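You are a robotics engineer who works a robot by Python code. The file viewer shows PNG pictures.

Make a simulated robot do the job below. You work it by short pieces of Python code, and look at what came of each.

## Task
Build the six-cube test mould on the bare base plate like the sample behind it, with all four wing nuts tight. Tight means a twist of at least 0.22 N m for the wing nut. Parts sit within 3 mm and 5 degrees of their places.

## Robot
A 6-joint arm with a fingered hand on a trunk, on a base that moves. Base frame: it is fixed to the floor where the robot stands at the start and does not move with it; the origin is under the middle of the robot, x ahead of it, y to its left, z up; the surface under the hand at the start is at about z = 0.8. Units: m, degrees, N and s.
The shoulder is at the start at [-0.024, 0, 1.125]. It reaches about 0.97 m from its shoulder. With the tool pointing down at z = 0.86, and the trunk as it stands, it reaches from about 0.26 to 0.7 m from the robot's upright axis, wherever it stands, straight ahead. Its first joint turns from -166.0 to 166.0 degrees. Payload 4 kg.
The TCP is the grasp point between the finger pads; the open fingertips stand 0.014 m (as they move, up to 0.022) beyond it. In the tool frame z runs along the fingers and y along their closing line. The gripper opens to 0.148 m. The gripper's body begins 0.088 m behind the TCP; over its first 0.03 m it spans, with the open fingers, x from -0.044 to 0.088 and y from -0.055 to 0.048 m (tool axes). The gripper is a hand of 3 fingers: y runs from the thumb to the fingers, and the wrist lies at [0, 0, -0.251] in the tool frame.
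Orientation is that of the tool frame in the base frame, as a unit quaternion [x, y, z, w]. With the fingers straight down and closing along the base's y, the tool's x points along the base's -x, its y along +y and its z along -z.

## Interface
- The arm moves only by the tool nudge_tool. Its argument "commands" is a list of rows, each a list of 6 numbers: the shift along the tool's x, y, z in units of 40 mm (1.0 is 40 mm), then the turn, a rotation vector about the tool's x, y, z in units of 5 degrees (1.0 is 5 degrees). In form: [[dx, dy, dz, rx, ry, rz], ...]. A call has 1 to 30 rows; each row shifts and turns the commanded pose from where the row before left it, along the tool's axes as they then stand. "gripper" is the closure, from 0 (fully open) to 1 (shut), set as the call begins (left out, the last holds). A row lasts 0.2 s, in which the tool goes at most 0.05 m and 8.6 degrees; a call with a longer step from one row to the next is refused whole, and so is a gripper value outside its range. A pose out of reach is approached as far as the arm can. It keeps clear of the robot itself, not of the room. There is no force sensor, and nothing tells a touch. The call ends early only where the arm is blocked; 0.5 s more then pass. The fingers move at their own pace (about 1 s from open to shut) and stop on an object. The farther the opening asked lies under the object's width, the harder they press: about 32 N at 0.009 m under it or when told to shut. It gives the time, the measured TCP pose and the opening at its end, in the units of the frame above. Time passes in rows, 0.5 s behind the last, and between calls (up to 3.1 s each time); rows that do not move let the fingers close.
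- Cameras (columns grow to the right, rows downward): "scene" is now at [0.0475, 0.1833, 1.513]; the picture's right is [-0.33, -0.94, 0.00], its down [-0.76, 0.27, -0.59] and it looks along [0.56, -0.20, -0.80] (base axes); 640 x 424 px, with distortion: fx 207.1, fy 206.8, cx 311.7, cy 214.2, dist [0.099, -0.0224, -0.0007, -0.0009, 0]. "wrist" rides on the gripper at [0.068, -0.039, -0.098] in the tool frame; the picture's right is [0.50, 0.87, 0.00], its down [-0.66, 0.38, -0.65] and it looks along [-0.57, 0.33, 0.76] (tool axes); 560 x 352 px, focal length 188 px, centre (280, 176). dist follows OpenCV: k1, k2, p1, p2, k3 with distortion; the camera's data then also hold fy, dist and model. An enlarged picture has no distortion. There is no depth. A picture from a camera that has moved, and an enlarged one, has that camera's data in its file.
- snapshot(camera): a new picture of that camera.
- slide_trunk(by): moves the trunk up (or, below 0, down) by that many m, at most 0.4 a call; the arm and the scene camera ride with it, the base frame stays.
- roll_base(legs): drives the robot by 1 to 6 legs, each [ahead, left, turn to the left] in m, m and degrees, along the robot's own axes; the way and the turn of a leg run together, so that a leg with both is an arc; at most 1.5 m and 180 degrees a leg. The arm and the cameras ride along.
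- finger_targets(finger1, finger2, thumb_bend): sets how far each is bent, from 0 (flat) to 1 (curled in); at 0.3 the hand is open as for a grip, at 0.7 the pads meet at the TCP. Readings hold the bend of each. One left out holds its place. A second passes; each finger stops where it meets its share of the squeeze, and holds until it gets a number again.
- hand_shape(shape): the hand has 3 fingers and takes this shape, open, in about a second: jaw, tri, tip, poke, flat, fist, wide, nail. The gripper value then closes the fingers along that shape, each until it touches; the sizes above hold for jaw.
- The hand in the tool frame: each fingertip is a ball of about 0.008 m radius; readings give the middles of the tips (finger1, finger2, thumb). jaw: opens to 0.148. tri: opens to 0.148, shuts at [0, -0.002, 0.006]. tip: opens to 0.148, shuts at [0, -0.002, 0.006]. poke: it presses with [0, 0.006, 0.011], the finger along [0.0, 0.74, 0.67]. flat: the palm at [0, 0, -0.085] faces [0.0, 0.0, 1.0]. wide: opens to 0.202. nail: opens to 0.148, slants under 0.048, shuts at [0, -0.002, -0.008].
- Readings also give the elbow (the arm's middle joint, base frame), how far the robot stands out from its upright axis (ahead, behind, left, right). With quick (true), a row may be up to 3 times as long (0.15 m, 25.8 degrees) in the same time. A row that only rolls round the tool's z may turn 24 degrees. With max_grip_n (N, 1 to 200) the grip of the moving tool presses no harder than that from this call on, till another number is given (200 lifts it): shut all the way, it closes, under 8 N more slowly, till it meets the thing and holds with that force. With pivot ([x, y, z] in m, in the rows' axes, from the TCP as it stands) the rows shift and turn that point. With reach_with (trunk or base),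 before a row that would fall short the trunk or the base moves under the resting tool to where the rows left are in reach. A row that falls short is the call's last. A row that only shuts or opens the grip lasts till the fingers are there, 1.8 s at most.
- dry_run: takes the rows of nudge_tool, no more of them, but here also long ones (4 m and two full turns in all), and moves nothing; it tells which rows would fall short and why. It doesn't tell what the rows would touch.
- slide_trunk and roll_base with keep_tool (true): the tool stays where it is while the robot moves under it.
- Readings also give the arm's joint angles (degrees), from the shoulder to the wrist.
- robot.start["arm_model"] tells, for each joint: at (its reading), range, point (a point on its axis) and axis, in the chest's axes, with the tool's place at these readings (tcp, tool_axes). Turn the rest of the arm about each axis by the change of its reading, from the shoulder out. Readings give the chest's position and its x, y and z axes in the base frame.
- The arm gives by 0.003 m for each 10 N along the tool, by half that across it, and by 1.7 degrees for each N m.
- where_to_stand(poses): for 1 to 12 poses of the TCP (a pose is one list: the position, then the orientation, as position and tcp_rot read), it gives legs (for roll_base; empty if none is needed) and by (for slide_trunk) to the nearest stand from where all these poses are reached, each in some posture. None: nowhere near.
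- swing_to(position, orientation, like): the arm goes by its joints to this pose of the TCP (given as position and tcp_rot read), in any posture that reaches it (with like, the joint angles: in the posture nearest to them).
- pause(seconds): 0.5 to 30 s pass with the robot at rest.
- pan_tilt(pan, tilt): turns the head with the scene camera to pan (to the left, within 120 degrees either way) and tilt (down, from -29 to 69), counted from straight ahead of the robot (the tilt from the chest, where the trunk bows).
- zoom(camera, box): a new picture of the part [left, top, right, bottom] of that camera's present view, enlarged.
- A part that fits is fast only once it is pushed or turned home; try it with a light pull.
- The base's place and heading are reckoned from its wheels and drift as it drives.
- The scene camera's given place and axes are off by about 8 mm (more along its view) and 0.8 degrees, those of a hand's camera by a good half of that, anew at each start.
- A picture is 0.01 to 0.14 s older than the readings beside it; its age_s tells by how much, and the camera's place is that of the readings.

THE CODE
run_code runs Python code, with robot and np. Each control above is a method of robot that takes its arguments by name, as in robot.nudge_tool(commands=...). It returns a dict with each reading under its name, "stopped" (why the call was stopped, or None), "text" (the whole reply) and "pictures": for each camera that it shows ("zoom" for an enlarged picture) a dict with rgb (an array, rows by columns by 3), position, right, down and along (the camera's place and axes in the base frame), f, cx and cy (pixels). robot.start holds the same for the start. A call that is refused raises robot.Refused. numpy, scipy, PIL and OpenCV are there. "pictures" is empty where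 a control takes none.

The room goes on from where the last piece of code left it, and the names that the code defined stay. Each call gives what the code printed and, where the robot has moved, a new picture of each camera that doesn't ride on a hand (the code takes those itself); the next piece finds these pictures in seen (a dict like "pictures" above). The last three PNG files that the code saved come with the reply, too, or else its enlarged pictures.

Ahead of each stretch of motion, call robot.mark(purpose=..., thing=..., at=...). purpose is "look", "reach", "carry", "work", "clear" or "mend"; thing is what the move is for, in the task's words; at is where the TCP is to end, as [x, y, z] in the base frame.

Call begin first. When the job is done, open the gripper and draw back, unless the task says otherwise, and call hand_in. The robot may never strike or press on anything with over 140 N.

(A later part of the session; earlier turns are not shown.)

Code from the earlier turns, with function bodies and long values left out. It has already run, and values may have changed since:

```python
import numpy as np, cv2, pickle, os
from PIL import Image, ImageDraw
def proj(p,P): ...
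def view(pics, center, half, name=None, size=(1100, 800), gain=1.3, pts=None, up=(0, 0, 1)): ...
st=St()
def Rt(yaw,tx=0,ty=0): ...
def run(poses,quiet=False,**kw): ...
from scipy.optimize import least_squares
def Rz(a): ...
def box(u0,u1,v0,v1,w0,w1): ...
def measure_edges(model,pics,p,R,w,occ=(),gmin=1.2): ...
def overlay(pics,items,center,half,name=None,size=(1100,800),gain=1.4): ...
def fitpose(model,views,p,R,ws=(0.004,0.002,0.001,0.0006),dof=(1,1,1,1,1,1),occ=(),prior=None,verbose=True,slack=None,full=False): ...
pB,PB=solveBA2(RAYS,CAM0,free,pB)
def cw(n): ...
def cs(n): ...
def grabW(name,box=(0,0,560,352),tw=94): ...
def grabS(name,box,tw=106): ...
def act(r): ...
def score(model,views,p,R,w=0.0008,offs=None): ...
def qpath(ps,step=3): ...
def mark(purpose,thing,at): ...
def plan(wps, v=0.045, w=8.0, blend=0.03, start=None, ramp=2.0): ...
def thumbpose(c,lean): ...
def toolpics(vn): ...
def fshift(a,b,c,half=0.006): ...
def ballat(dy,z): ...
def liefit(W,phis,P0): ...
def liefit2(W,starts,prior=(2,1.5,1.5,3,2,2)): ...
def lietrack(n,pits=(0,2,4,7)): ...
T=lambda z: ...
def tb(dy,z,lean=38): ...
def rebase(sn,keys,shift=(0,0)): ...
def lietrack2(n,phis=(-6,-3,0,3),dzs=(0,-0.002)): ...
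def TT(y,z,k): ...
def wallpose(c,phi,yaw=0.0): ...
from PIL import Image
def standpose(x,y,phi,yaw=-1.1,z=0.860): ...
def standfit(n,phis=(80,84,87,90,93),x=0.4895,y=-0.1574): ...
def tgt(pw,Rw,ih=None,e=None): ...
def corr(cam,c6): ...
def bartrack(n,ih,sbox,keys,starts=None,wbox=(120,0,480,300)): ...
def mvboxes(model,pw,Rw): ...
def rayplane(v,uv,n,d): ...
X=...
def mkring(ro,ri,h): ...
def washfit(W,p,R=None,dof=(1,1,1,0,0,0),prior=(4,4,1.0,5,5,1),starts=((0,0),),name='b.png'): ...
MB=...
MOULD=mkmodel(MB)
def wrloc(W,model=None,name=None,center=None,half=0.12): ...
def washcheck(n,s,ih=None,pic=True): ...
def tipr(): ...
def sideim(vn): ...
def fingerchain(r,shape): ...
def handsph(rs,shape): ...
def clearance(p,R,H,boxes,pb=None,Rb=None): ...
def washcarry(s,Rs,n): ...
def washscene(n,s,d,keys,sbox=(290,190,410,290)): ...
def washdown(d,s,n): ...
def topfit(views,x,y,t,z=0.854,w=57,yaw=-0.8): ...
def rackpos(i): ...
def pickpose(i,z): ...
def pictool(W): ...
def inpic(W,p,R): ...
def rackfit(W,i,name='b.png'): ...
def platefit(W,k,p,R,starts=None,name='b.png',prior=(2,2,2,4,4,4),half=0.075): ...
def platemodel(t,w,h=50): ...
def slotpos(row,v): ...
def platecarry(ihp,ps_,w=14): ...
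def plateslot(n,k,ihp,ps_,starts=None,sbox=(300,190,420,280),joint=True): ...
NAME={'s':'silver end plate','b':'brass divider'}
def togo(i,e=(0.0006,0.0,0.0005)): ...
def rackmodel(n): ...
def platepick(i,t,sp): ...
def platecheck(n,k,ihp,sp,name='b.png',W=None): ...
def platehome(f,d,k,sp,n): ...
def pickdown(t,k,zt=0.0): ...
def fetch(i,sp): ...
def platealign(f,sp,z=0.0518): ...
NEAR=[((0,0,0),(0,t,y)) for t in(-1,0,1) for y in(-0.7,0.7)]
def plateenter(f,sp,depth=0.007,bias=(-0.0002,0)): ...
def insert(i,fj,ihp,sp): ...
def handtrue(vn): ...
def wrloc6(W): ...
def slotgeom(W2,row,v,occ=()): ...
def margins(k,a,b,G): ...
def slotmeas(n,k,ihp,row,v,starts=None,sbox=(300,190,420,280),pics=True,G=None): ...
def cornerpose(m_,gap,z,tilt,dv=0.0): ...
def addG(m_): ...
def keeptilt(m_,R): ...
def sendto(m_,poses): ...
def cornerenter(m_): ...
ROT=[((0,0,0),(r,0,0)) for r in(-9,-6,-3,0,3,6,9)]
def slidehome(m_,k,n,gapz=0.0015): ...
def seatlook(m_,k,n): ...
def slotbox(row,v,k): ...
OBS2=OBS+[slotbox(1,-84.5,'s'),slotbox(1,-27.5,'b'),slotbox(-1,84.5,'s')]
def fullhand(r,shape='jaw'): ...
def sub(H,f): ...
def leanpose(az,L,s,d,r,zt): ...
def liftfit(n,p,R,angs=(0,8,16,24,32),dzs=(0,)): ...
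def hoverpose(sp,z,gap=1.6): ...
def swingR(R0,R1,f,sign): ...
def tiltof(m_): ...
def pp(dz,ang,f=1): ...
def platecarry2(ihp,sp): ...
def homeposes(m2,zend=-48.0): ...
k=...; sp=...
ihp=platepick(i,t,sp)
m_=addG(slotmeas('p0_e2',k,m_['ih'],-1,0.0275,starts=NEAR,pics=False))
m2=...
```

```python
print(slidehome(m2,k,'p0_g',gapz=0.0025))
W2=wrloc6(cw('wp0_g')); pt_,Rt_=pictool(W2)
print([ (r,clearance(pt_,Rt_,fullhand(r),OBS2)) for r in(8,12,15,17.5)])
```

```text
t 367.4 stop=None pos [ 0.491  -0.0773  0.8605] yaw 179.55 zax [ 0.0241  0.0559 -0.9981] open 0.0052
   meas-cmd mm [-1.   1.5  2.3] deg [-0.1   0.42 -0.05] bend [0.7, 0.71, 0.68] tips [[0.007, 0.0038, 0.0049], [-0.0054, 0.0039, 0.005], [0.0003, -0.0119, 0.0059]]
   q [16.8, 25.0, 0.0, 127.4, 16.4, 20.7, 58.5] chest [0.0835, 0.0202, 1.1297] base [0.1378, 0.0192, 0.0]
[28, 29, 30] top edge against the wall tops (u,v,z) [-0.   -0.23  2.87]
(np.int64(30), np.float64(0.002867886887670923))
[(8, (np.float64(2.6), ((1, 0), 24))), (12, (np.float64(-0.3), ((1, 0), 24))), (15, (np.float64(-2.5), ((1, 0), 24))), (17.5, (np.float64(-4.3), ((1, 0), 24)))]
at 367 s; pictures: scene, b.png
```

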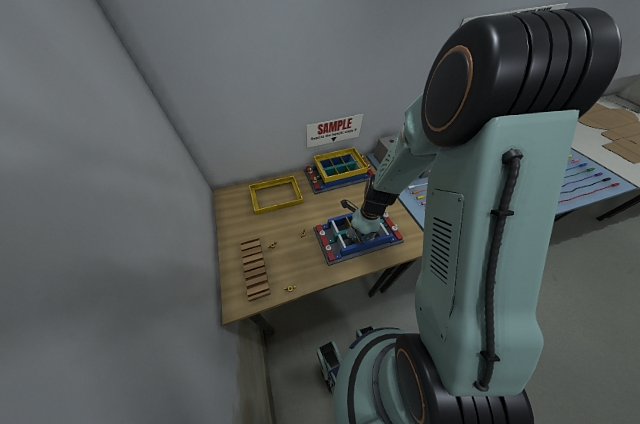

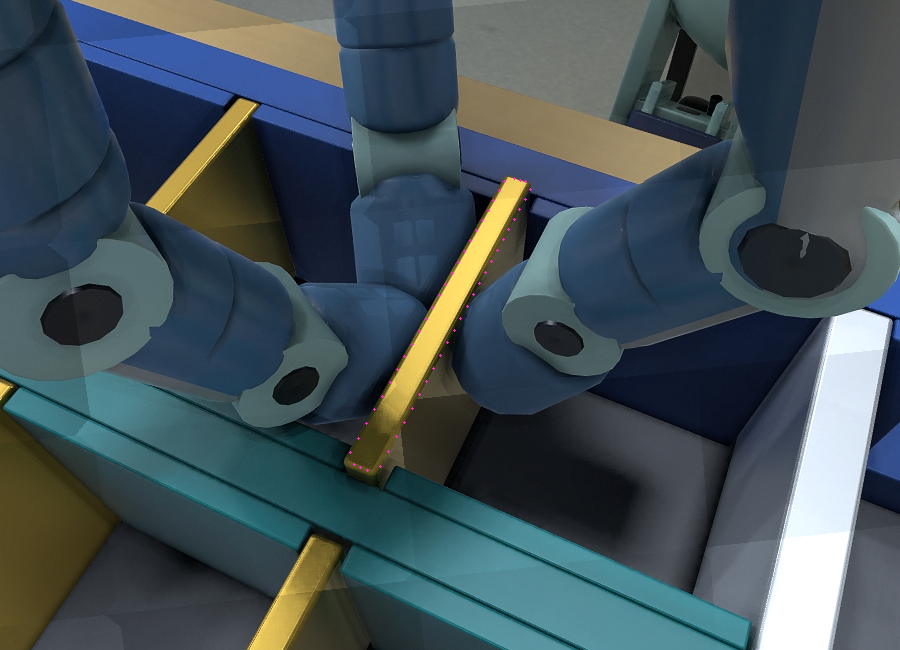

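```python
p0=st.cp.copy(); mark('clear',NAME[k],p0+[0,0.0,0.035])
act(robot.finger_targets(thumb_bend=0.635))
run([(p0+d,st.cR) for d in ([0.0005,-0.0025,0],[0.001,-0.0035,0.001],[0.001,-0.0035,0.006],[0.001,-0.003,0.019],[0.002,0.0,0.036])])
sc,dz=seatlook(m2,k,'p0_h')
S=grabS('nuts0',[205,150,430,365])
view(S,np.array([0.585,0.225,0.81]),0.035,'a.png',size=(900,650))
```

```text
t 368.3 stop=None pos [ 0.4912 -0.0774  0.8607] yaw 179.55 zax [ 0.0241  0.0539 -0.9983] open 0.0128
   meas-cmd mm [-0.8  1.4  2.5] deg [-0.21  0.42 -0.05] bend [0.7, 0.7, 0.62] tips [[0.0083, 0.0046, 0.005], [-0.0052, 0.0052, 0.0055], [-0.0007, -0.0211, 0.0052]]
   q [16.7, 25.0, 0.0, 127.4, 16.3, 20.7, 58.5] chest [0.0835, 0.0202, 1.1297] base [0.1378, 0.0192, 0.0]
t 369.8 stop=None pos [ 0.4942 -0.0775  0.8958] yaw 179.55 zax [ 0.0241  0.0559 -0.9981] open 0.0128
   meas-cmd mm [0.2 1.3 1.6] deg [-0.1   0.42 -0.05] bend [0.7, 0.7, 0.63] tips [[0.0083, 0.0046, 0.005], [-0.0058, 0.0037, 0.0058], [-0.0004, -0.0212, 0.006]]
   q [16.8, 20.0, 0.0, 127.0, 13.3, 25.8, 61.9] chest [0.0836, 0.0202, 1.1297] base [0.1377, 0.0192, 0.0]
[26, 27, 24] top edge against the wall tops (u,v,z) [-0.08  0.23 -0.53]
at 370 s; pictures: scene, b.png, a.png
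```

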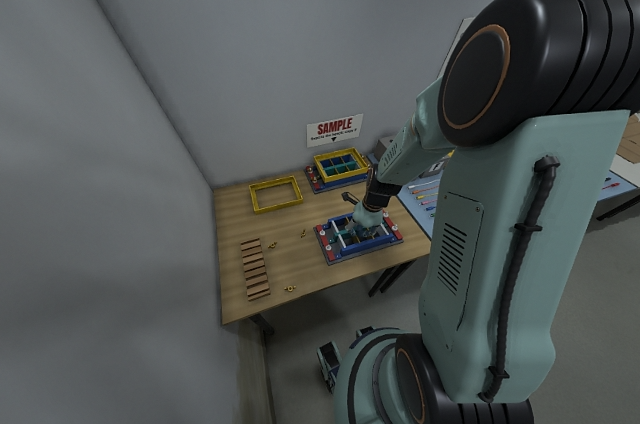

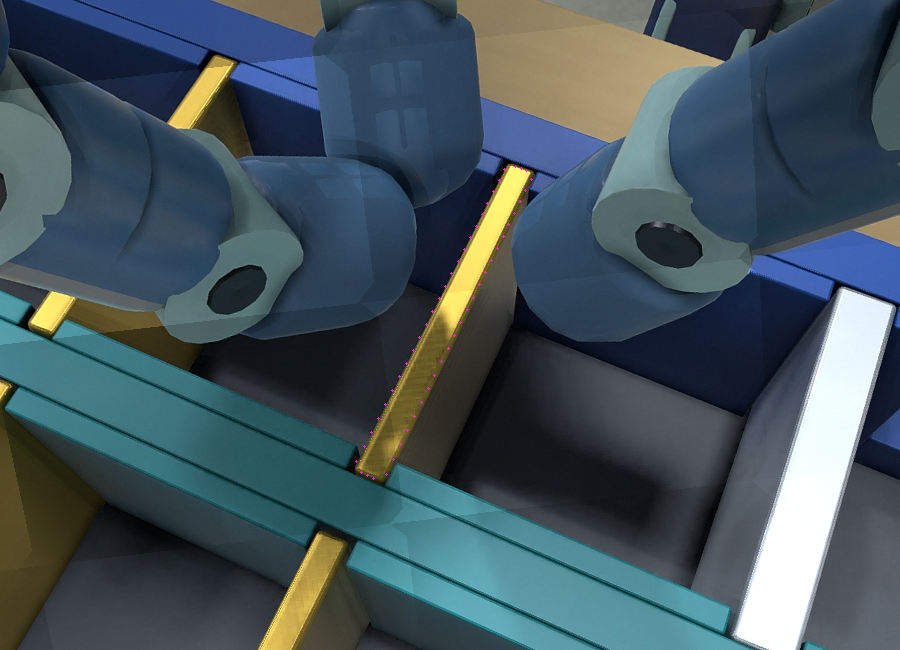

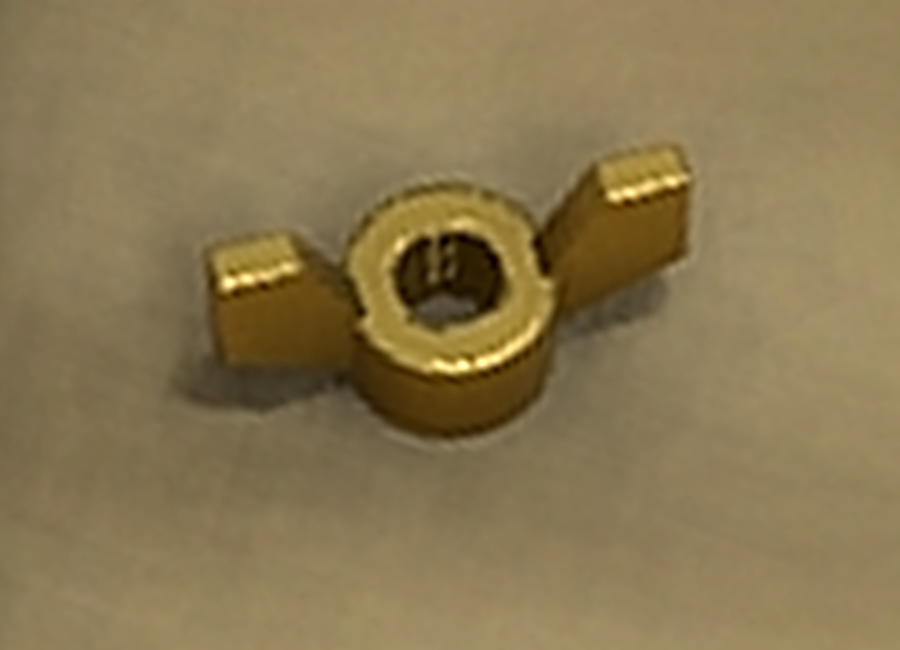

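```python
c2=np.array([0.585,0.225,0.81])
ims=[]
for n in ['p2_b2','p2_a','p4_a','p5_a','p6_a','p7_a']:
    view(cw(n),c2,0.03,'t.png',size=(520,420)); ims.append(np.array(Image.open('t.png').convert('RGB')))
Image.fromarray(np.vstack([np.hstack(ims[:3]),np.hstack(ims[3:])])).save('a.png')
```

```text
at 370 s; pictures: t.png, a.png
```

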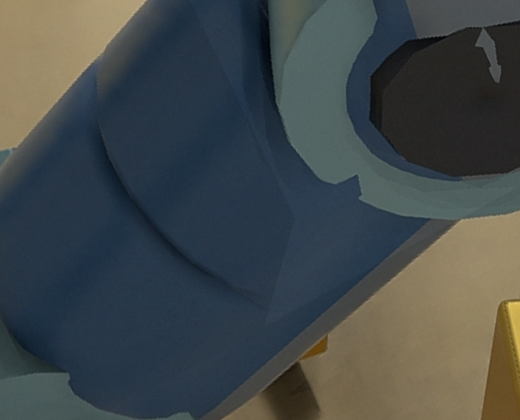

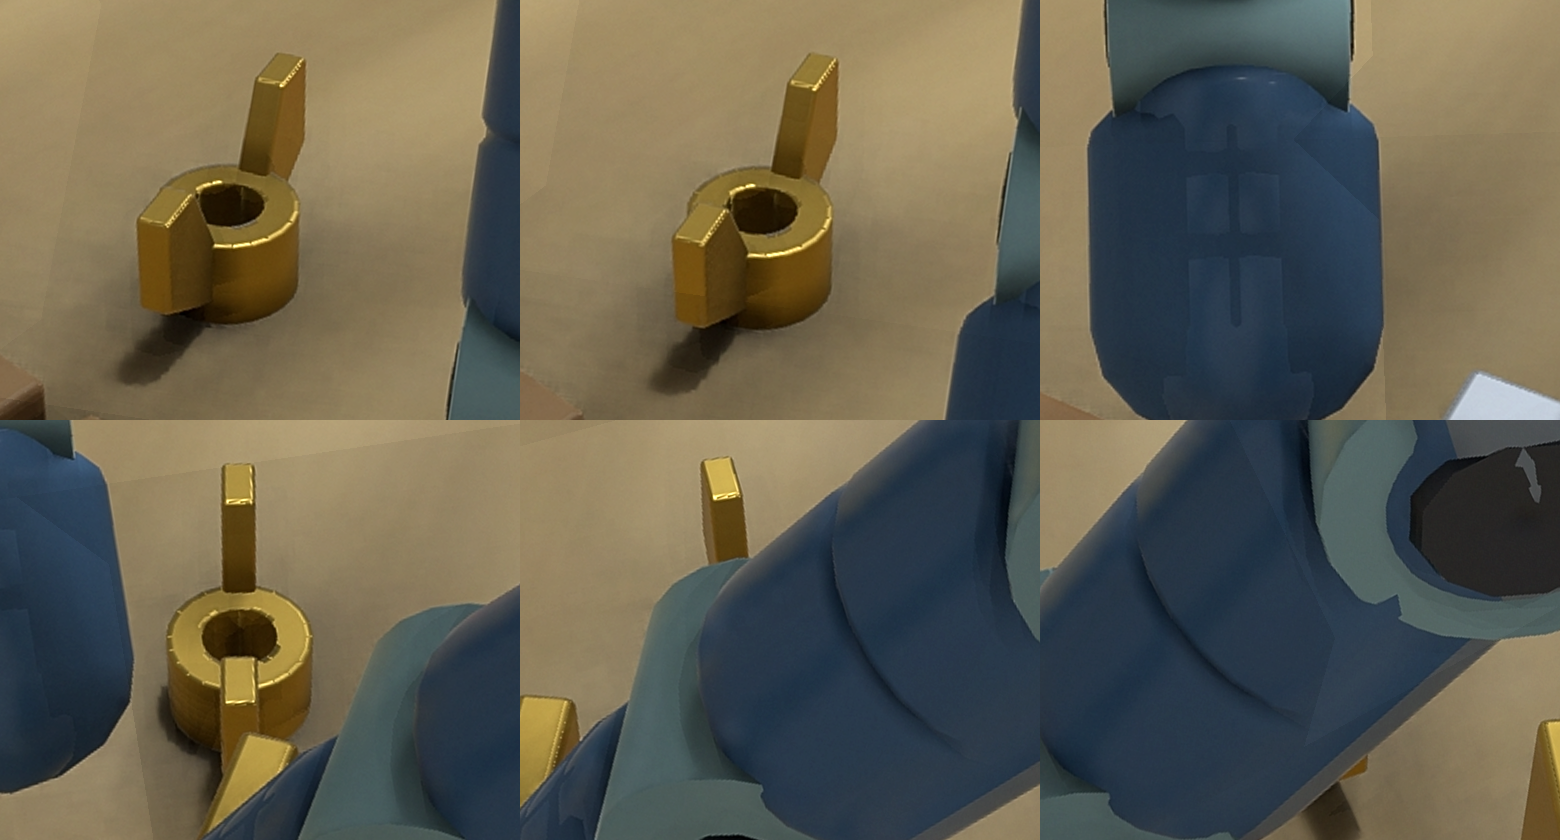

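```python
def nutmodel(ro=8,ri=4,h=10,t=3.6,z0=2,r1=19.5,z1=10,z2=20,r2=13.5,r3=None,n=36):
    r3=r3 or ro-0.6; X=[];T=[]
    A=np.radians((np.arange(n)+0.5)*360/n)
    for r,z,gap in((ro,h,1),(ri,h,0),(ro,0.05,0)):
        k=np.abs(r*np.sin(A))>(t/2+0.3)*gap-1e-9; X.append(np.c_[r*np.cos(A),r*np.sin(A),np.full(n,z)][k]); T.append(np.c_[-np.sin(A),np.cos(A),0*A][k])
    poly=np.array([(ro,z0),(r1,z1),(r1,z2),(r2,z2),(r3,h)],float)
    for s in(1,-1):
        for (a,b),m in zip(zip(poly[:-1],poly[1:]),(7,6,4,7)):
            f=(np.arange(m)+0.7)/(m+0.4); P=a+(b-a)*f[:,None]; d=(b-a)/np.linalg.norm(b-a)
            for y in(t/2,-t/2): X.append(np.c_[s*P[:,0],np.full(m,y),P[:,1]]); T.append(np.tile([s*d[0],0,d[1]],(m,1)))
        for a in poly[1:4]:
            for y in(-t/5,t/5): X.append([[s*a[0],y,a[1]]]); T.append([[0,1,0]])
    bx=[box(-ro*np.cos(a)*0.97,ro*np.cos(a)*0.97,-ro*np.sin(a)*0.97,ro*np.sin(a)*0.97,0.2,h-0.2) for a in np.radians([10,22,34,45,56,68,80])]
    e=np.linspace(ro-0.5,r1-0.15,9)
    for a,b in zip(e[:-1],e[1:]):
        lo=np.interp(b,[ro,r1],[z0,z1])+0.15; hi=np.interp(a,[r3,r2],[h,z2])-0.15
        bx+=[box(a,b,-t/2+0.1,t/2-0.1,lo,hi),box(-b,-a,-t/2+0.1,t/2-0.1,lo,hi)]
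    return {'X':np.vstack(X)/1e3,'T':np.vstack(T).astype(float),'boxes':bx,'hue':None}
NUT=nutmodel()
def nutfit(V,p,yaw,M=None,dof=(1,1,0,0,0,1),span=2.0,prior=(4,4,2,3,3,8),R0=None,yaws=(0,),verbose=True):
    M=M or NUT; res=[]
    for dx,dy in((0,0),(1,1),(-1,1),(1,-1),(-1,-1))[:5 if span else 1]:
      for dyaw in yaws:
        a,b=fitpose(M,[V],np.array(p)+[dx*span/1e3,dy*span/1e3,0],Rz(yaw+dyaw) if R0 is None else R0*Rz(dyaw),ws=(0.002,0.0012,0.0008,0.0005),dof=dof,prior=prior,verbose=False); res.append((score(M,[V],a,b),a,b))
    res.sort(key=lambda x:-x[0]); a,b=fitpose(M,[V],res[0][1],res[0][2],ws=(0.0006,0.0004),dof=dof,prior=prior,verbose=verbose)
    if verbose: print('  scores',[int(x[0]) for x in res[:6]])
    return a,b
ims=[]; FN={}
for n,V in [('p2_b2',cw('p2_b2')),('p2_a',cw('p2_a')),('p5_a',cw('p5_a')),('p1_a',cw('p1_a')),('nuts0',cs('nuts0')),('reb3',cs('reb3'))]:
    a,b=nutfit(V,[0.585,0.225,0.8],97,yaws=(-6,4)); FN[n]=(V,a,b)
    ims.append(overlay(V,[(NUT,a,b)],a+[0,0,0.01],0.03,size=(520,420)))
Image.fromarray(np.vstack([np.hstack(ims[:3]),np.hstack(ims[3:])])).save('a.png')
```

```text
fit pos [588.57 226.45 800.  ] rpy [  0.     0.   108.13] ['149 pts med 0.21'] sd [0.09 0.11 0.29] off []
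  scores [70, 48, 46, 43, 43, 37]
fit pos [586.51 226.62 800.  ] rpy [  0.     0.   108.82] ['152 pts med 0.23'] sd [0.09 0.12 0.26] off []
  scores [73, 53, 52, 48, 46, 43]
fit pos [587.31 226.34 800.  ] rpy [  0.     0.   107.58] ['161 pts med 0.14'] sd [0.05 0.1  0.19] off []
  scores [78, 54, 53, 47, 45, 43]
fit pos [587.06 225.43 800.  ] rpy [  0.     0.   108.93] ['150 pts med 0.26'] sd [0.11 0.11 0.29] off []
  scores [66, 53, 49, 47, 47, 47]
fit pos [588.77 225.35 800.  ] rpy [  0.     0.   107.81] ['170 pts med 0.40'] sd [0.1  0.12 0.53] off []
  scores [77, 73, 69, 55, 52, 48]
fit pos [588.69 225.35 800.  ] rpy [  0.     0.   107.66] ['171 pts med 0.41'] sd [0.11 0.13 0.6 ] off []
  scores [79, 77, 75, 50, 48, 48]
at 370 s; pictures: a.png
```

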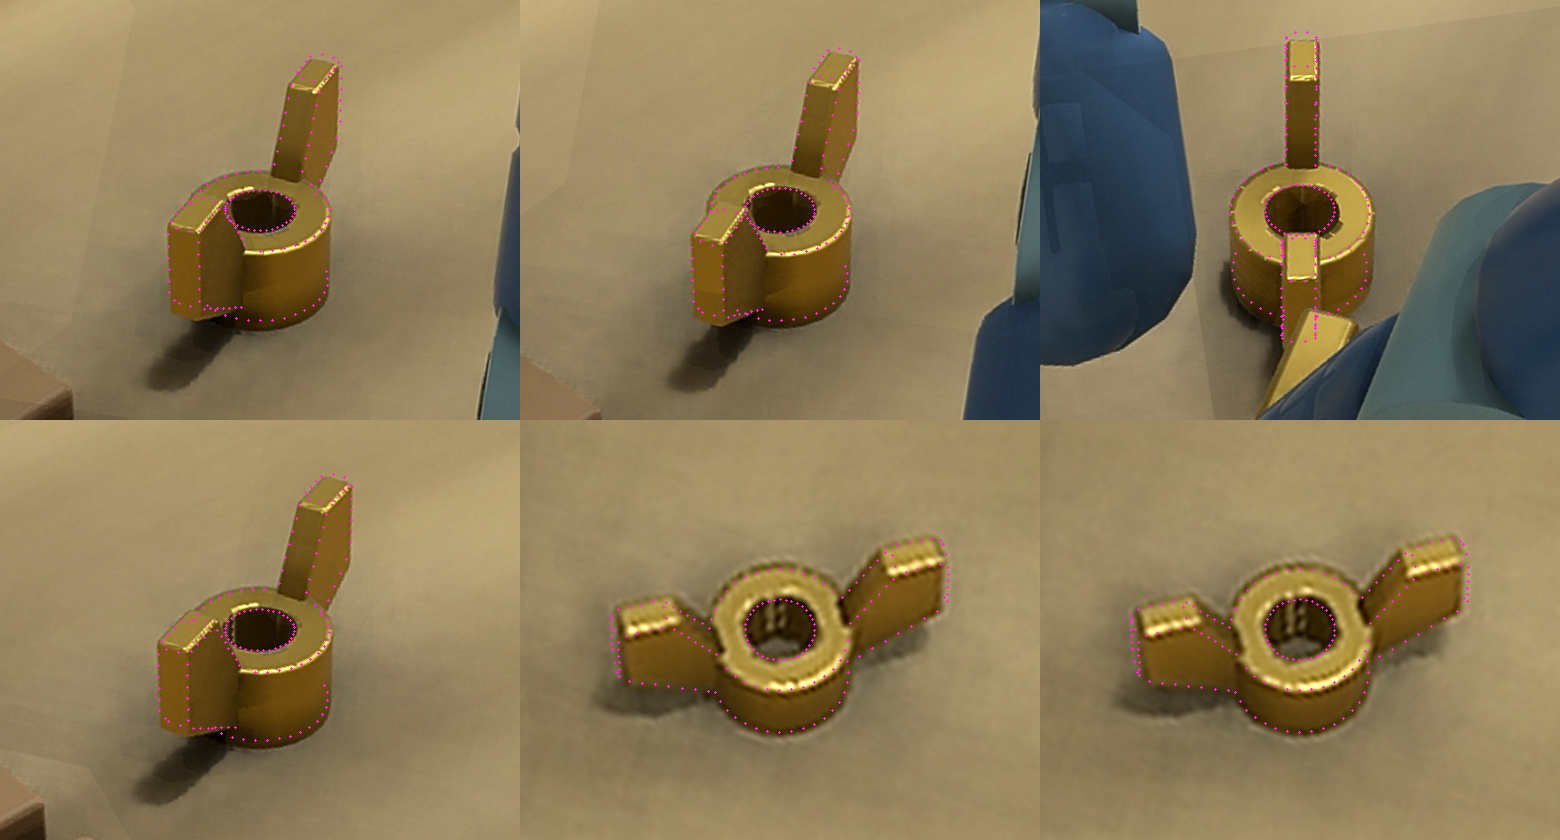

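```python
par=dict(ro=8.1,ri=4.1,h=11,t=3.7,z0=2.5,r1=19.0,z1=10.5,z2=21,r2=13.3,r3=7.5)
names=list(par); keys=['p2_b2','p2_a','p5_a','p1_a','nuts0','reb3']; pos={n:FN[n][1].copy() for n in keys}; yaw_=108.0
for w in (0.001,0.0008,0.0006,0.0005,0.0004):
    M=nutmodel(**par); E={n:measure_edges(M,FN[n][0],pos[n],Rz(yaw_),w) for n in keys}; nX=len(M['X'])
    def res(x):
        pp=dict(zip(names,x[:len(names)])); X=nutmodel(**pp)['X']
        if len(X)!=nX: return np.ones(NR)*9
        r=[]
        for j,n in enumerate(keys):
            i_,nn,Y,sg=E[n]; p=pos[n]+np.r_[x[len(names)+1+2*j:len(names)+3+2*j],0]/1e3
            r.append(((p+Rz(x[len(names)]).apply(X[i_])-Y)*nn).sum(1)/np.maximum(sg,w/6))
        r=np.concatenate(r); r=np.sign(r)*np.sqrt(np.log1p(r**2))
        return np.r_[r,(x[:len(names)]-np.array([par[k_] for k_ in names]))/1.0]
    x0=np.r_[[par[k_] for k_ in names],yaw_,np.zeros(2*len(keys))]; NR=len(res(x0))
    s=least_squares(res,x0); par=dict(zip(names,s.x[:len(names)])); yaw_=s.x[len(names)]
    for j,n in enumerate(keys): pos[n]=pos[n]+np.r_[s.x[len(names)+1+2*j:len(names)+3+2*j],0]/1e3
    print({k_:round(v,2) for k_,v in par.items()},round(yaw_,2))
NUT=nutmodel(**par); print({n:np.round(p*1e3,1) for n,p in pos.items()})
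ims=[overlay(FN[n][0],[(NUT,pos[n],Rz(yaw_))],pos[n]+[0,0,0.01],0.03,size=(520,420)) for n in keys]
Image.fromarray(np.vstack([np.hstack(ims[:3]),np.hstack(ims[3:])])).save('a.png')
# the sample's nuts
S=grabS('samp2',[295,140,385,200],tw=45)
ims=[view(S,np.array(c),0.05,size=(750,560))['rgb'] for c in([0.868,0.035,0.85],[0.867,-0.1,0.85])]
Image.fromarray(np.hstack(ims)).save('b.png')
```

```text
{'ro': np.float64(8.24), 'ri': np.float64(4.21), 'h': np.float64(11.01), 't': np.float64(3.74), 'z0': np.float64(3.25), 'r1': np.float64(18.71), 'z1': np.float64(9.68), 'z2': np.float64(20.82), 'r2': np.float64(12.3), 'r3': np.float64(6.83)} 107.83
{'ro': np.float64(8.33), 'ri': np.float64(4.26), 'h': np.float64(10.97), 't': np.float64(3.73), 'z0': np.float64(3.39), 'r1': np.float64(18.65), 'z1': np.float64(8.97), 'z2': np.float64(20.7), 'r2': np.float64(12.07), 'r3': np.float64(7.18)} 107.82
{'ro': np.float64(8.33), 'ri': np.float64(4.27), 'h': np.float64(10.97), 't': np.float64(3.74), 'z0': np.float64(3.39), 'r1': np.float64(18.64), 'z1': np.float64(8.92), 'z2': np.float64(20.71), 'r2': np.float64(12.1), 'r3': np.float64(7.18)} 107.79
{'ro': np.float64(8.33), 'ri': np.float64(4.27), 'h': np.float64(10.97), 't': np.float64(3.74), 'z0': np.float64(3.39), 'r1': np.float64(18.63), 'z1': np.float64(8.92), 'z2': np.float64(20.71), 'r2': np.float64(12.1), 'r3': np.float64(7.17)} 107.77
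{'ro': np.float64(8.33), 'ri': np.float64(4.27), 'h': np.float64(10.97), 't': np.float64(3.73), 'z0': np.float64(3.38), 'r1': np.float64(18.63), 'z1': np.float64(8.92), 'z2': np.float64(20.71), 'r2': np.float64(12.11), 'r3': np.float64(7.16)} 107.77
{'p2_b2': array([587.7, 227.7, 800. ]), 'p2_a': array([585.9, 227.4, 800. ]), 'p5_a': array([586.9, 227.4, 800. ]), 'p1_a': array([586.4, 226.2, 800. ]), 'nuts0': array([588.6, 225.3, 800. ]), 'reb3': array([588.5, 225.3, 800. ])}
at 370 s; pictures: a.png, b.png
```

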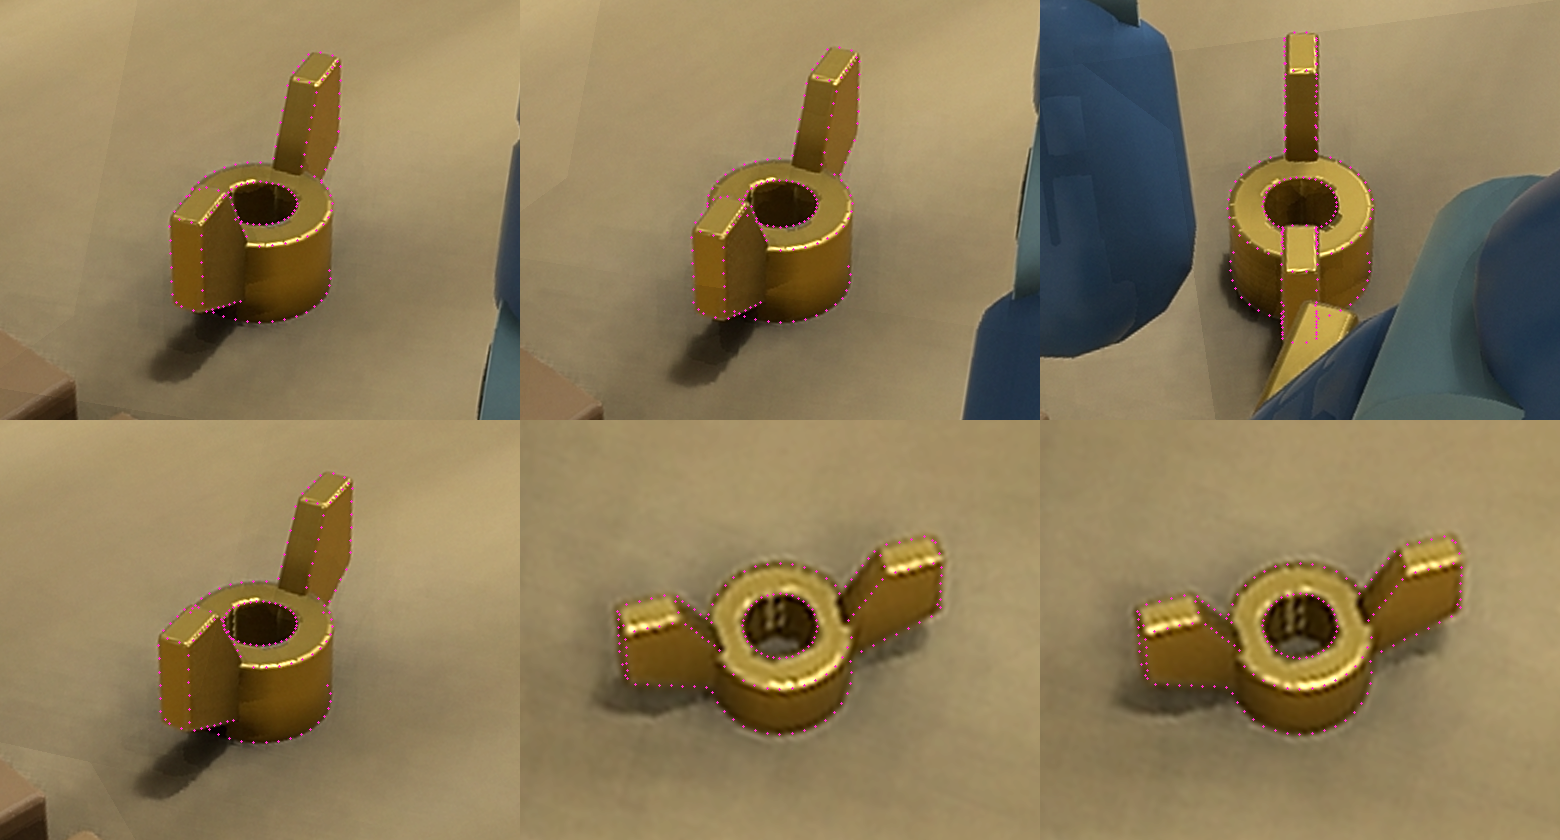

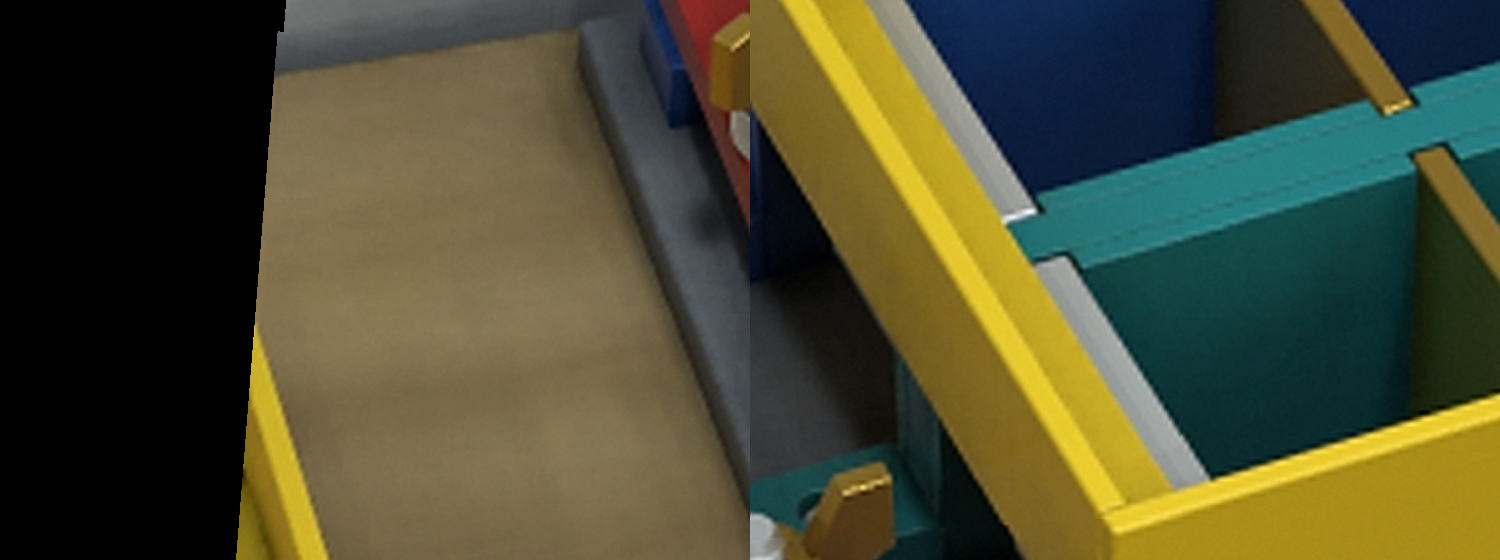

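```python
S=cs('samp2')
view(S,np.array([0.868,-0.04,0.85]),0.075,'b.png',size=(1200,850))
S0=cs('nuts0'); S3=cs('reb3'); NP={}
ims=[]
for n,p,y in[('n1',[0.409,0.204],90),('n2',[0.5885,0.2253],108),('n3',[0.595,0.099],-25),('n4',[0.72,-0.31],-40)]:
    V=S3 if n=='n4' else S0; best=[]
    for dx in(-4,0,4):
        for dy in(-4,0,4):
            for dyaw in(-15,0,15):
                a,b=fitpose(NUT,[V],np.r_[np.array(p)+[dx/1e3,dy/1e3],0.8],Rz(y+dyaw),ws=(0.003,0.002,0.001),dof=(1,1,0,0,0,1),prior=(5,5,2,3,3,15),verbose=False); best.append((score(NUT,[V],a,b),a,b))
        if n=='n2': break
    best.sort(key=lambda x:-x[0]); a,b=nutfit(V,best[0][1],best[0][2].as_euler('xyz',degrees=True)[2],span=1) if n!='n2' else nutfit(V,[*p,0.8],y,span=0); NP[n]=(a,b.as_euler('xyz',degrees=True)[2])
    ims.append(overlay(V,[(NUT,a,b)],a+[0,0,0.01],0.035,size=(600,450)))
Image.fromarray(np.vstack([np.hstack(ims[:2]),np.hstack(ims[2:])])).save('a.png'); print(NP)
```

```text
fit pos [411.48 204.44 800.  ] rpy [ 0.    0.   79.46] ['170 pts med 0.20'] sd [0.08 0.1  0.5 ] off []
  scores [109, 109, 108, 108, 108]
fit pos [588.6  225.26 800.  ] rpy [  0.     0.   107.92] ['170 pts med 0.13'] sd [0.09 0.09 0.57] off []
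  scores [119]
fit pos [599.25  99.25 800.  ] rpy [  0.     0.   -38.04] ['148 pts med 0.14'] sd [0.12 0.09 0.4 ] off []
  scores [109, 109, 109, 109, 109]
fit pos [ 726.61 -310.87  800.  ] rpy [  0.     0.   -34.45] ['158 pts med 0.16'] sd [0.15 0.13 0.42] off []
  scores [118, 118, 118, 118, 118]
{'n1': (array([0.41148164, 0.20444256, 0.8       ]), np.float64(79.46179729464069)), 'n2': (array([0.5885982 , 0.22525535, 0.8       ]), np.float64(107.9221750608206)), 'n3': (array([0.5992492 , 0.09924537, 0.8       ]), np.float64(-38.0434922282292)), 'n4': (array([ 0.72661264, -0.31086828,  0.8       ]), np.float64(-34.4525037602385))}
at 370 s; pictures: b.png, a.png
```

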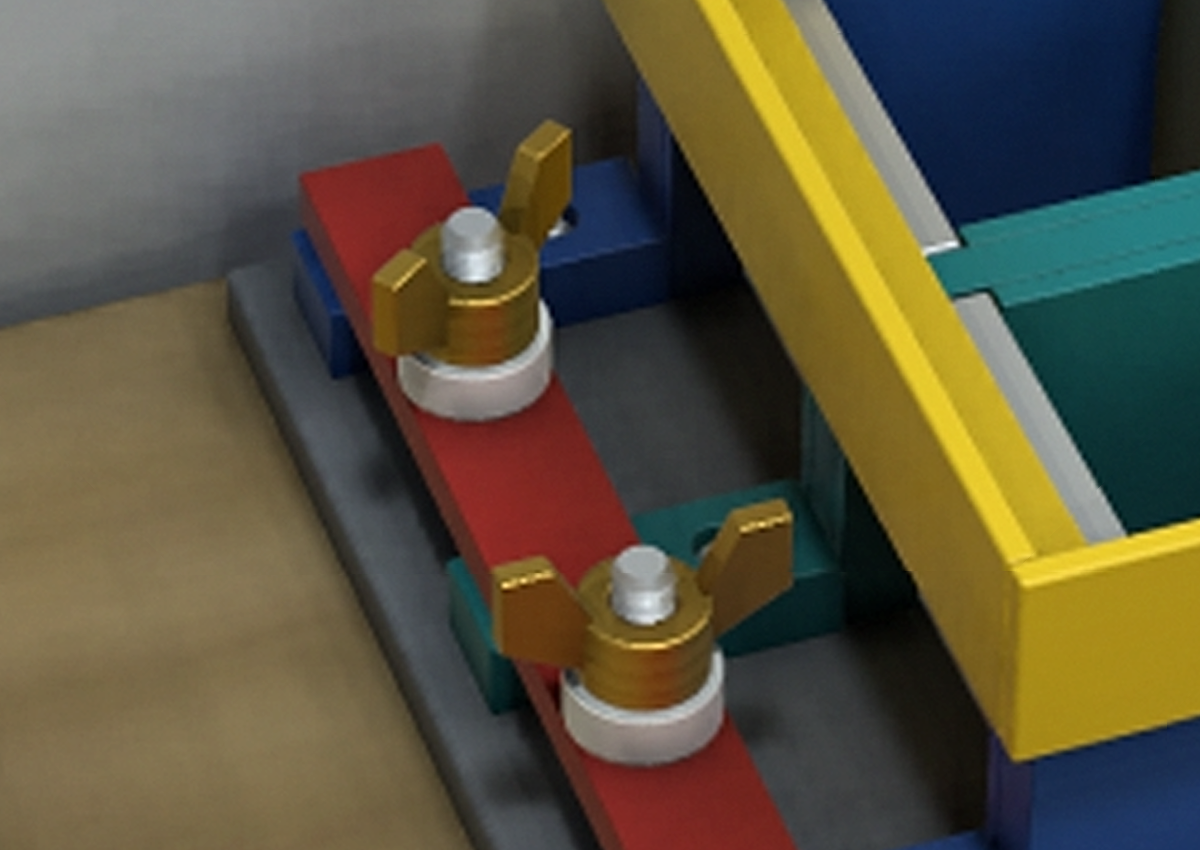

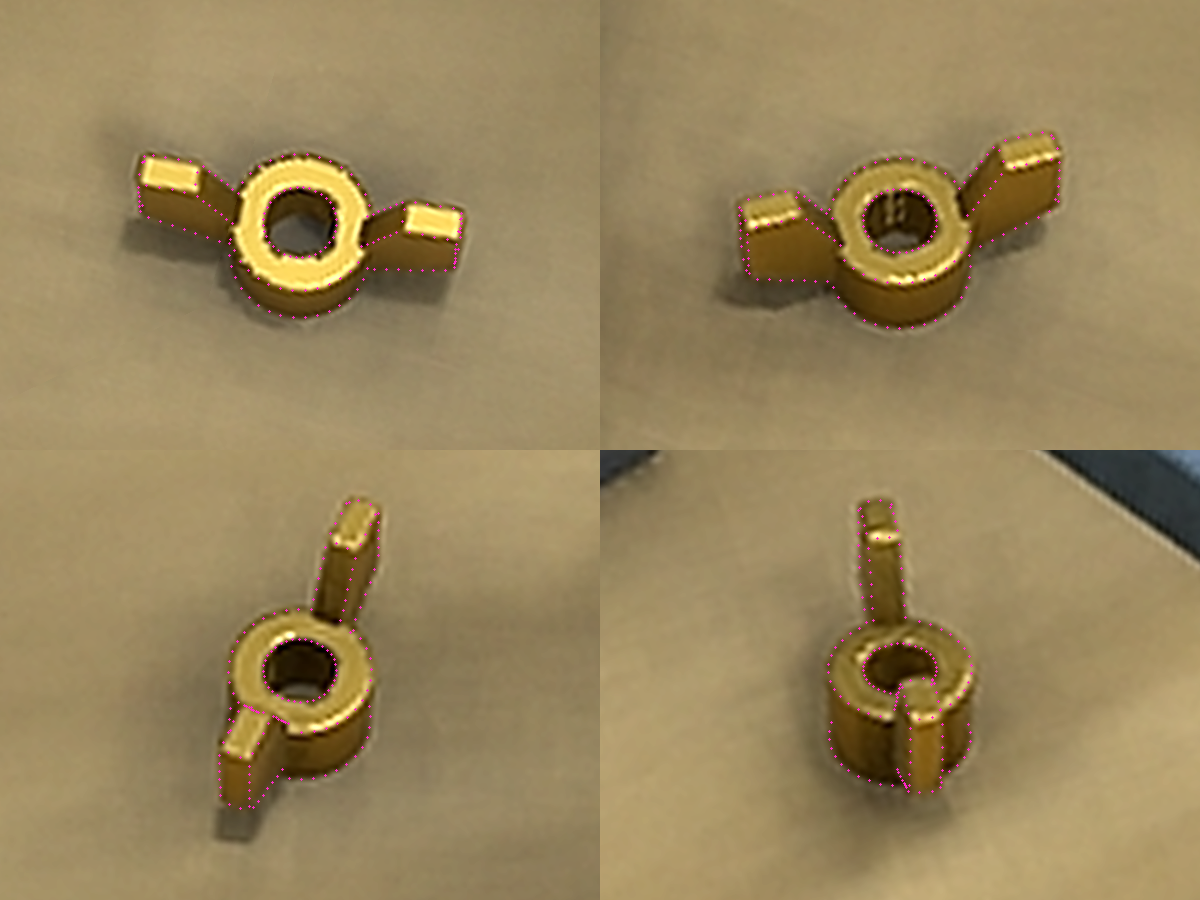

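```python
print({k_:np.round(v,4) for k_,v in PB.items()})
ims=[]
for n,s in[('wp1_g','LF'),('wp1_h','LF'),('wp1_f','LF')]:
    W2=wrloc6(cw(n)); c=np.r_[PB[s][:2],0.848]; v=view(W2,c,0.014,size=(560,700),gain=1.15); I=Image.fromarray(v['rgb']); d=ImageDraw.Draw(I)
    e=W2[0]['position']-c; e[2]=0; e/=np.linalg.norm(e)
    for z in np.arange(838,857,1.0):
        u=proj(v,np.array([np.r_[c[:2],z/1e3]+e*0.004]))[0]; d.line([u[0]-(6 if z%5==0 else 2),u[1],u[0]+(6 if z%5==0 else 2),u[1]],fill=(255,0,0))
    ims.append(np.array(I))
Image.fromarray(np.hstack(ims)).save('a.png')
X=MOULD['X']; print(len(X),[ (np.round(a*1e3,1).tolist(),np.round(b*1e3,1).tolist()) for a,b in MB[-8:]])
print(X[:,2].max(), (np.abs(X[:,1])>0.12).sum())
print(robot.start['arm_model'])
```

```text
{'studLN': array([0.4962, 0.0343, 0.856 ]), 'studLF': array([0.5621, 0.0334, 0.856 ]), 'dLN': array([0.4619, 0.0128, 0.8207]), 'dLM': array([0.5289, 0.0119, 0.8207]), 'dLF': array([0.5958, 0.011 , 0.8207]), 'studRN': array([ 0.4925, -0.2373,  0.856 ]), 'studRF': array([ 0.5585, -0.2382,  0.856 ]), 'dRN': array([ 0.4588, -0.2149,  0.8207]), 'dRM': array([ 0.5258, -0.2158,  0.8207]), 'dRF': array([ 0.5928, -0.2167,  0.8207]), 'holeAL': array([0.7075, 0.0172, 0.812 ]), 'holeAR': array([ 0.6628, -0.2061,  0.812 ]), 'holeTL': array([0.4113, 0.0658, 0.812 ]), 'holeTR': array([ 0.4044, -0.1618,  0.812 ]), 'holeB': array([0.6266, 0.386 , 0.812 ]), 'bar1a': array([0.5032, 0.1723, 0.8079]), 'bar1b': array([0.5691, 0.171 , 0.8079]), 'bar2a': array([0.792 , 0.3258, 0.8079]), 'bar2b': array([0.8577, 0.3307, 0.8079]), 'wash1': array([0.4608, 0.109 , 0.8079]), 'wash2': array([0.5212, 0.1061, 0.8079]), 'wash3': array([0.6822, 0.2095, 0.8079]), 'wash4': array([ 0.755 , -0.2458,  0.8079]), 'kT1': array([ 0.4129, -0.1482,  0.8495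]), 'kT2': array([ 0.3972, -0.1476,  0.8495])}
Traceback (most recent call last):
  File "code228", line 4, in <module>
    W2=wrloc6(cw(n)); c=np.r_[PB[s][:2],0.848]; v=view(W2,c,0.014,size=(560,700),gain=1.15); I=Image.fromarray(v['rgb']); d=ImageDraw.Draw(I)
                              ~~^^^
KeyError: 'LF'
at 370 s; pictures: none, as the robot has not moved
```

```python
ims=[]
for n,s in[('wp1_g','studLF'),('wp1_h','studLF'),('wp1_f','studLF')]:
    W2=wrloc6(cw(n)); c=np.r_[PB[s][:2],0.848]; v=view(W2,c,0.012,size=(560,700),gain=1.1); I=Image.fromarray(v['rgb']); d=ImageDraw.Draw(I)
    e=W2[0]['position']-c; e[2]=0; e/=np.linalg.norm(e)
    for z in np.arange(838,857,1.0):
        u=proj(v,np.array([np.r_[c[:2],z/1e3]+e*0.004]))[0]; d.line([u[0]-(8 if z%5==0 else 2),u[1],u[0]+(8 if z%5==0 else 2),u[1]],fill=(255,0,0))
    ims.append(np.array(I))
Image.fromarray(np.hstack(ims)).save('a.png')
X=MOULD['X']; print(len(X),[ (np.round(a*1e3,1).tolist(),np.round(b*1e3,1).tolist()) for a,b in MB[-8:]])
print(X[:,2].max(), (np.abs(X[:,1])>0.12).sum())
print(robot.start['arm_model'])
```

```text
2004 [([-72.0, -99.1, 0.0], [-62.0, 99.9, 49.9]), ([-62.1, 89.9, 0.0], [-58.1, 99.9, 49.9]), ([-62.1, 30.9, 0.0], [-58.1, 79.8, 49.9]), ([-62.1, -24.1, 0.0], [-58.1, 24.9, 49.9]), ([-62.1, -79.0, 0.0], [-58.1, -30.1, 49.9]), ([-62.1, -99.1, 0.0], [-58.1, -89.1, 49.9]), ([-75.9, -147.0, 0.0], [-58.1, -99.0, 12.0]), ([-75.9, 99.8, 0.0], [-58.1, 147.8, 12.0])]
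0.0499 304
{'at': [-21.79, 15.61, 0.0, 103.35, -3.47, 54.02, -66.34], 'range': [[-164.0, 164.0], [-84.0, 118.0], [0.0, 0.0], [2.0, 147.0], [-164.0, 164.0], [-115.0, 115.0], [-172.0, 172.0]], 'point': [[0.03, 0.0, -0.1675], [0.03, 0.0, 0.0], [0.0581, 0.0112, 0.1082], [0.1576, 0.051, 0.3504], [0.2645, 0.0937, 0.3301], [0.4554, 0.1701, 0.2163], [0.4647, 0.1701, 0.1469]], 'axis': [[0.0, 0.0, -1.0], [-0.3712, 0.9286, 0.0], [0.0, 0.0, 0.0], [-0.3712, 0.9286, 0.0], [0.8124, 0.3248, -0.4842], [-0.3978, 0.916, -0.053], [0.1324, 0.0001, -0.9912]], 'slides': [False, False, False, False, False, False, False], 'tcp': [0.4886, 0.1701, -0.0322], 'tool_axes': [[-0.9912, -0.0001, -0.1324], [-0.0001, 1.0, 0.0001], [0.1324, 0.0001, -0.9912]]}
at 370 s; pictures: a.png
```

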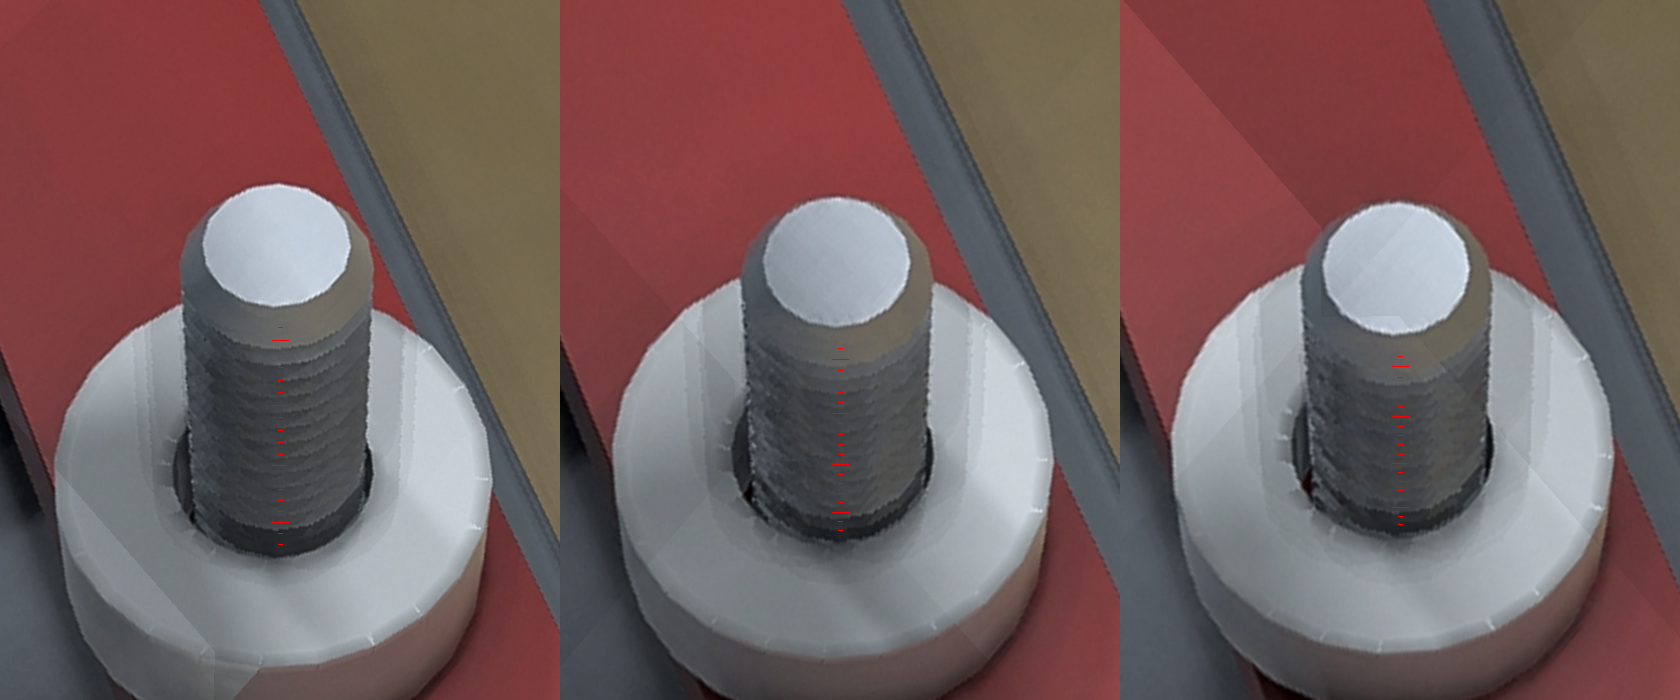

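```python
def yawof(R):
    x=R.apply([-1,0,0]); return np.degrees(np.arctan2(x[1],x[0]))
def plany(wps,yaw0,v=0.045,w=8.3,blend=0.02,ramp=2.0):
    """waypoints (p,yaw[,v]) with unwrapped yaw; splits long turns"""
    out=[]; p0=st.cp; y0=yaw0
    for x in wps:
        n=max(1,int(np.ceil(abs(x[1]-y0)/100)))
        for j in range(1,n+1): out.append((p0+(np.array(x[0])-p0)*j/n,Rt(y0+(x[1]-y0)*j/n))+tuple(x[2:]))
        p0=np.array(x[0],float); y0=x[1]
    return plan(out,v=v,w=w,blend=blend,ramp=ramp)
print(yawof(st.cR))
pn,yn=NP['n3']; ZP=0.815
ps=plany([([0.588,0.075,0.893],yn-12),(np.r_[pn[:2],0.875],yn),(np.r_[pn[:2],0.843],yn,0.016)],-180.4)
q=qpath(ps,3); print(np.round(q[[0,len(q)//2,-1]],1),len(ps))
H25=fullhand(25); print(min(clearance(p,R,H25,OBS2)[0] for p,R in ps), clearance(np.r_[pn[:2],ZP],Rt(yn),H25,OBS2))
mark('reach','wing nut',np.r_[pn[:2],ZP])
run(ps,gripper=0.77)
W=grabW('n3_a',(120,0,480,300)); a,b=nutfit(W,pn,yn,dof=(1,1,1,0,0,1),prior=(3,3,1.5,3,3,4))
overlay(W,[(NUT,a,b)],a+[0,0,0.02],0.06,'b.png'); ih=inpic(W,a,b); print('nut in tool',np.round(ih[0]*1e3,2),np.round(yawof(pictool(W)[1]),2))
```

```text
179.51826146758577
[[ 16.6  20.2   0.  127.2  13.6  25.3  59.5   0. ]
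 [ -3.   25.9   0.  114.5  -0.7  32.   -8.9   0. ]
 [ -9.4  35.6   0.  106.6  -2.4  30.3 -40.5   0. ]] 20
20.4 (np.float64(8.7), ((2, 1), 35))
t 374.0 stop=None pos [0.5992 0.1014 0.8452] yaw -37.87 zax [-0.0076  0.0026 -1.    ] open 0.0345
   meas-cmd mm [-0.1  2.1  2.2] deg [0.15 0.43 0.18] bend [0.61, 0.61, 0.6] tips [[0.0213, 0.012, 0.0063], [-0.0223, 0.0123, 0.0056], [0.0003, -0.0254, 0.0061]]
   q [-9.4, 35.6, 0.0, 106.2, -2.0, 31.1, -41.0] chest [0.0835, 0.0203, 1.1297] base [0.1377, 0.0192, 0.0]
fit pos [597.73 100.04 800.93] rpy [  0.     0.   -38.45] ['155 pts med 0.03'] sd [0.26 0.05 0.48 0.21] off []
  scores [133, 132, 53, 39, 38]
nut in tool [ 0.21 -0.58 43.62] -37.99
at 374 s; pictures: scene, b.png
```

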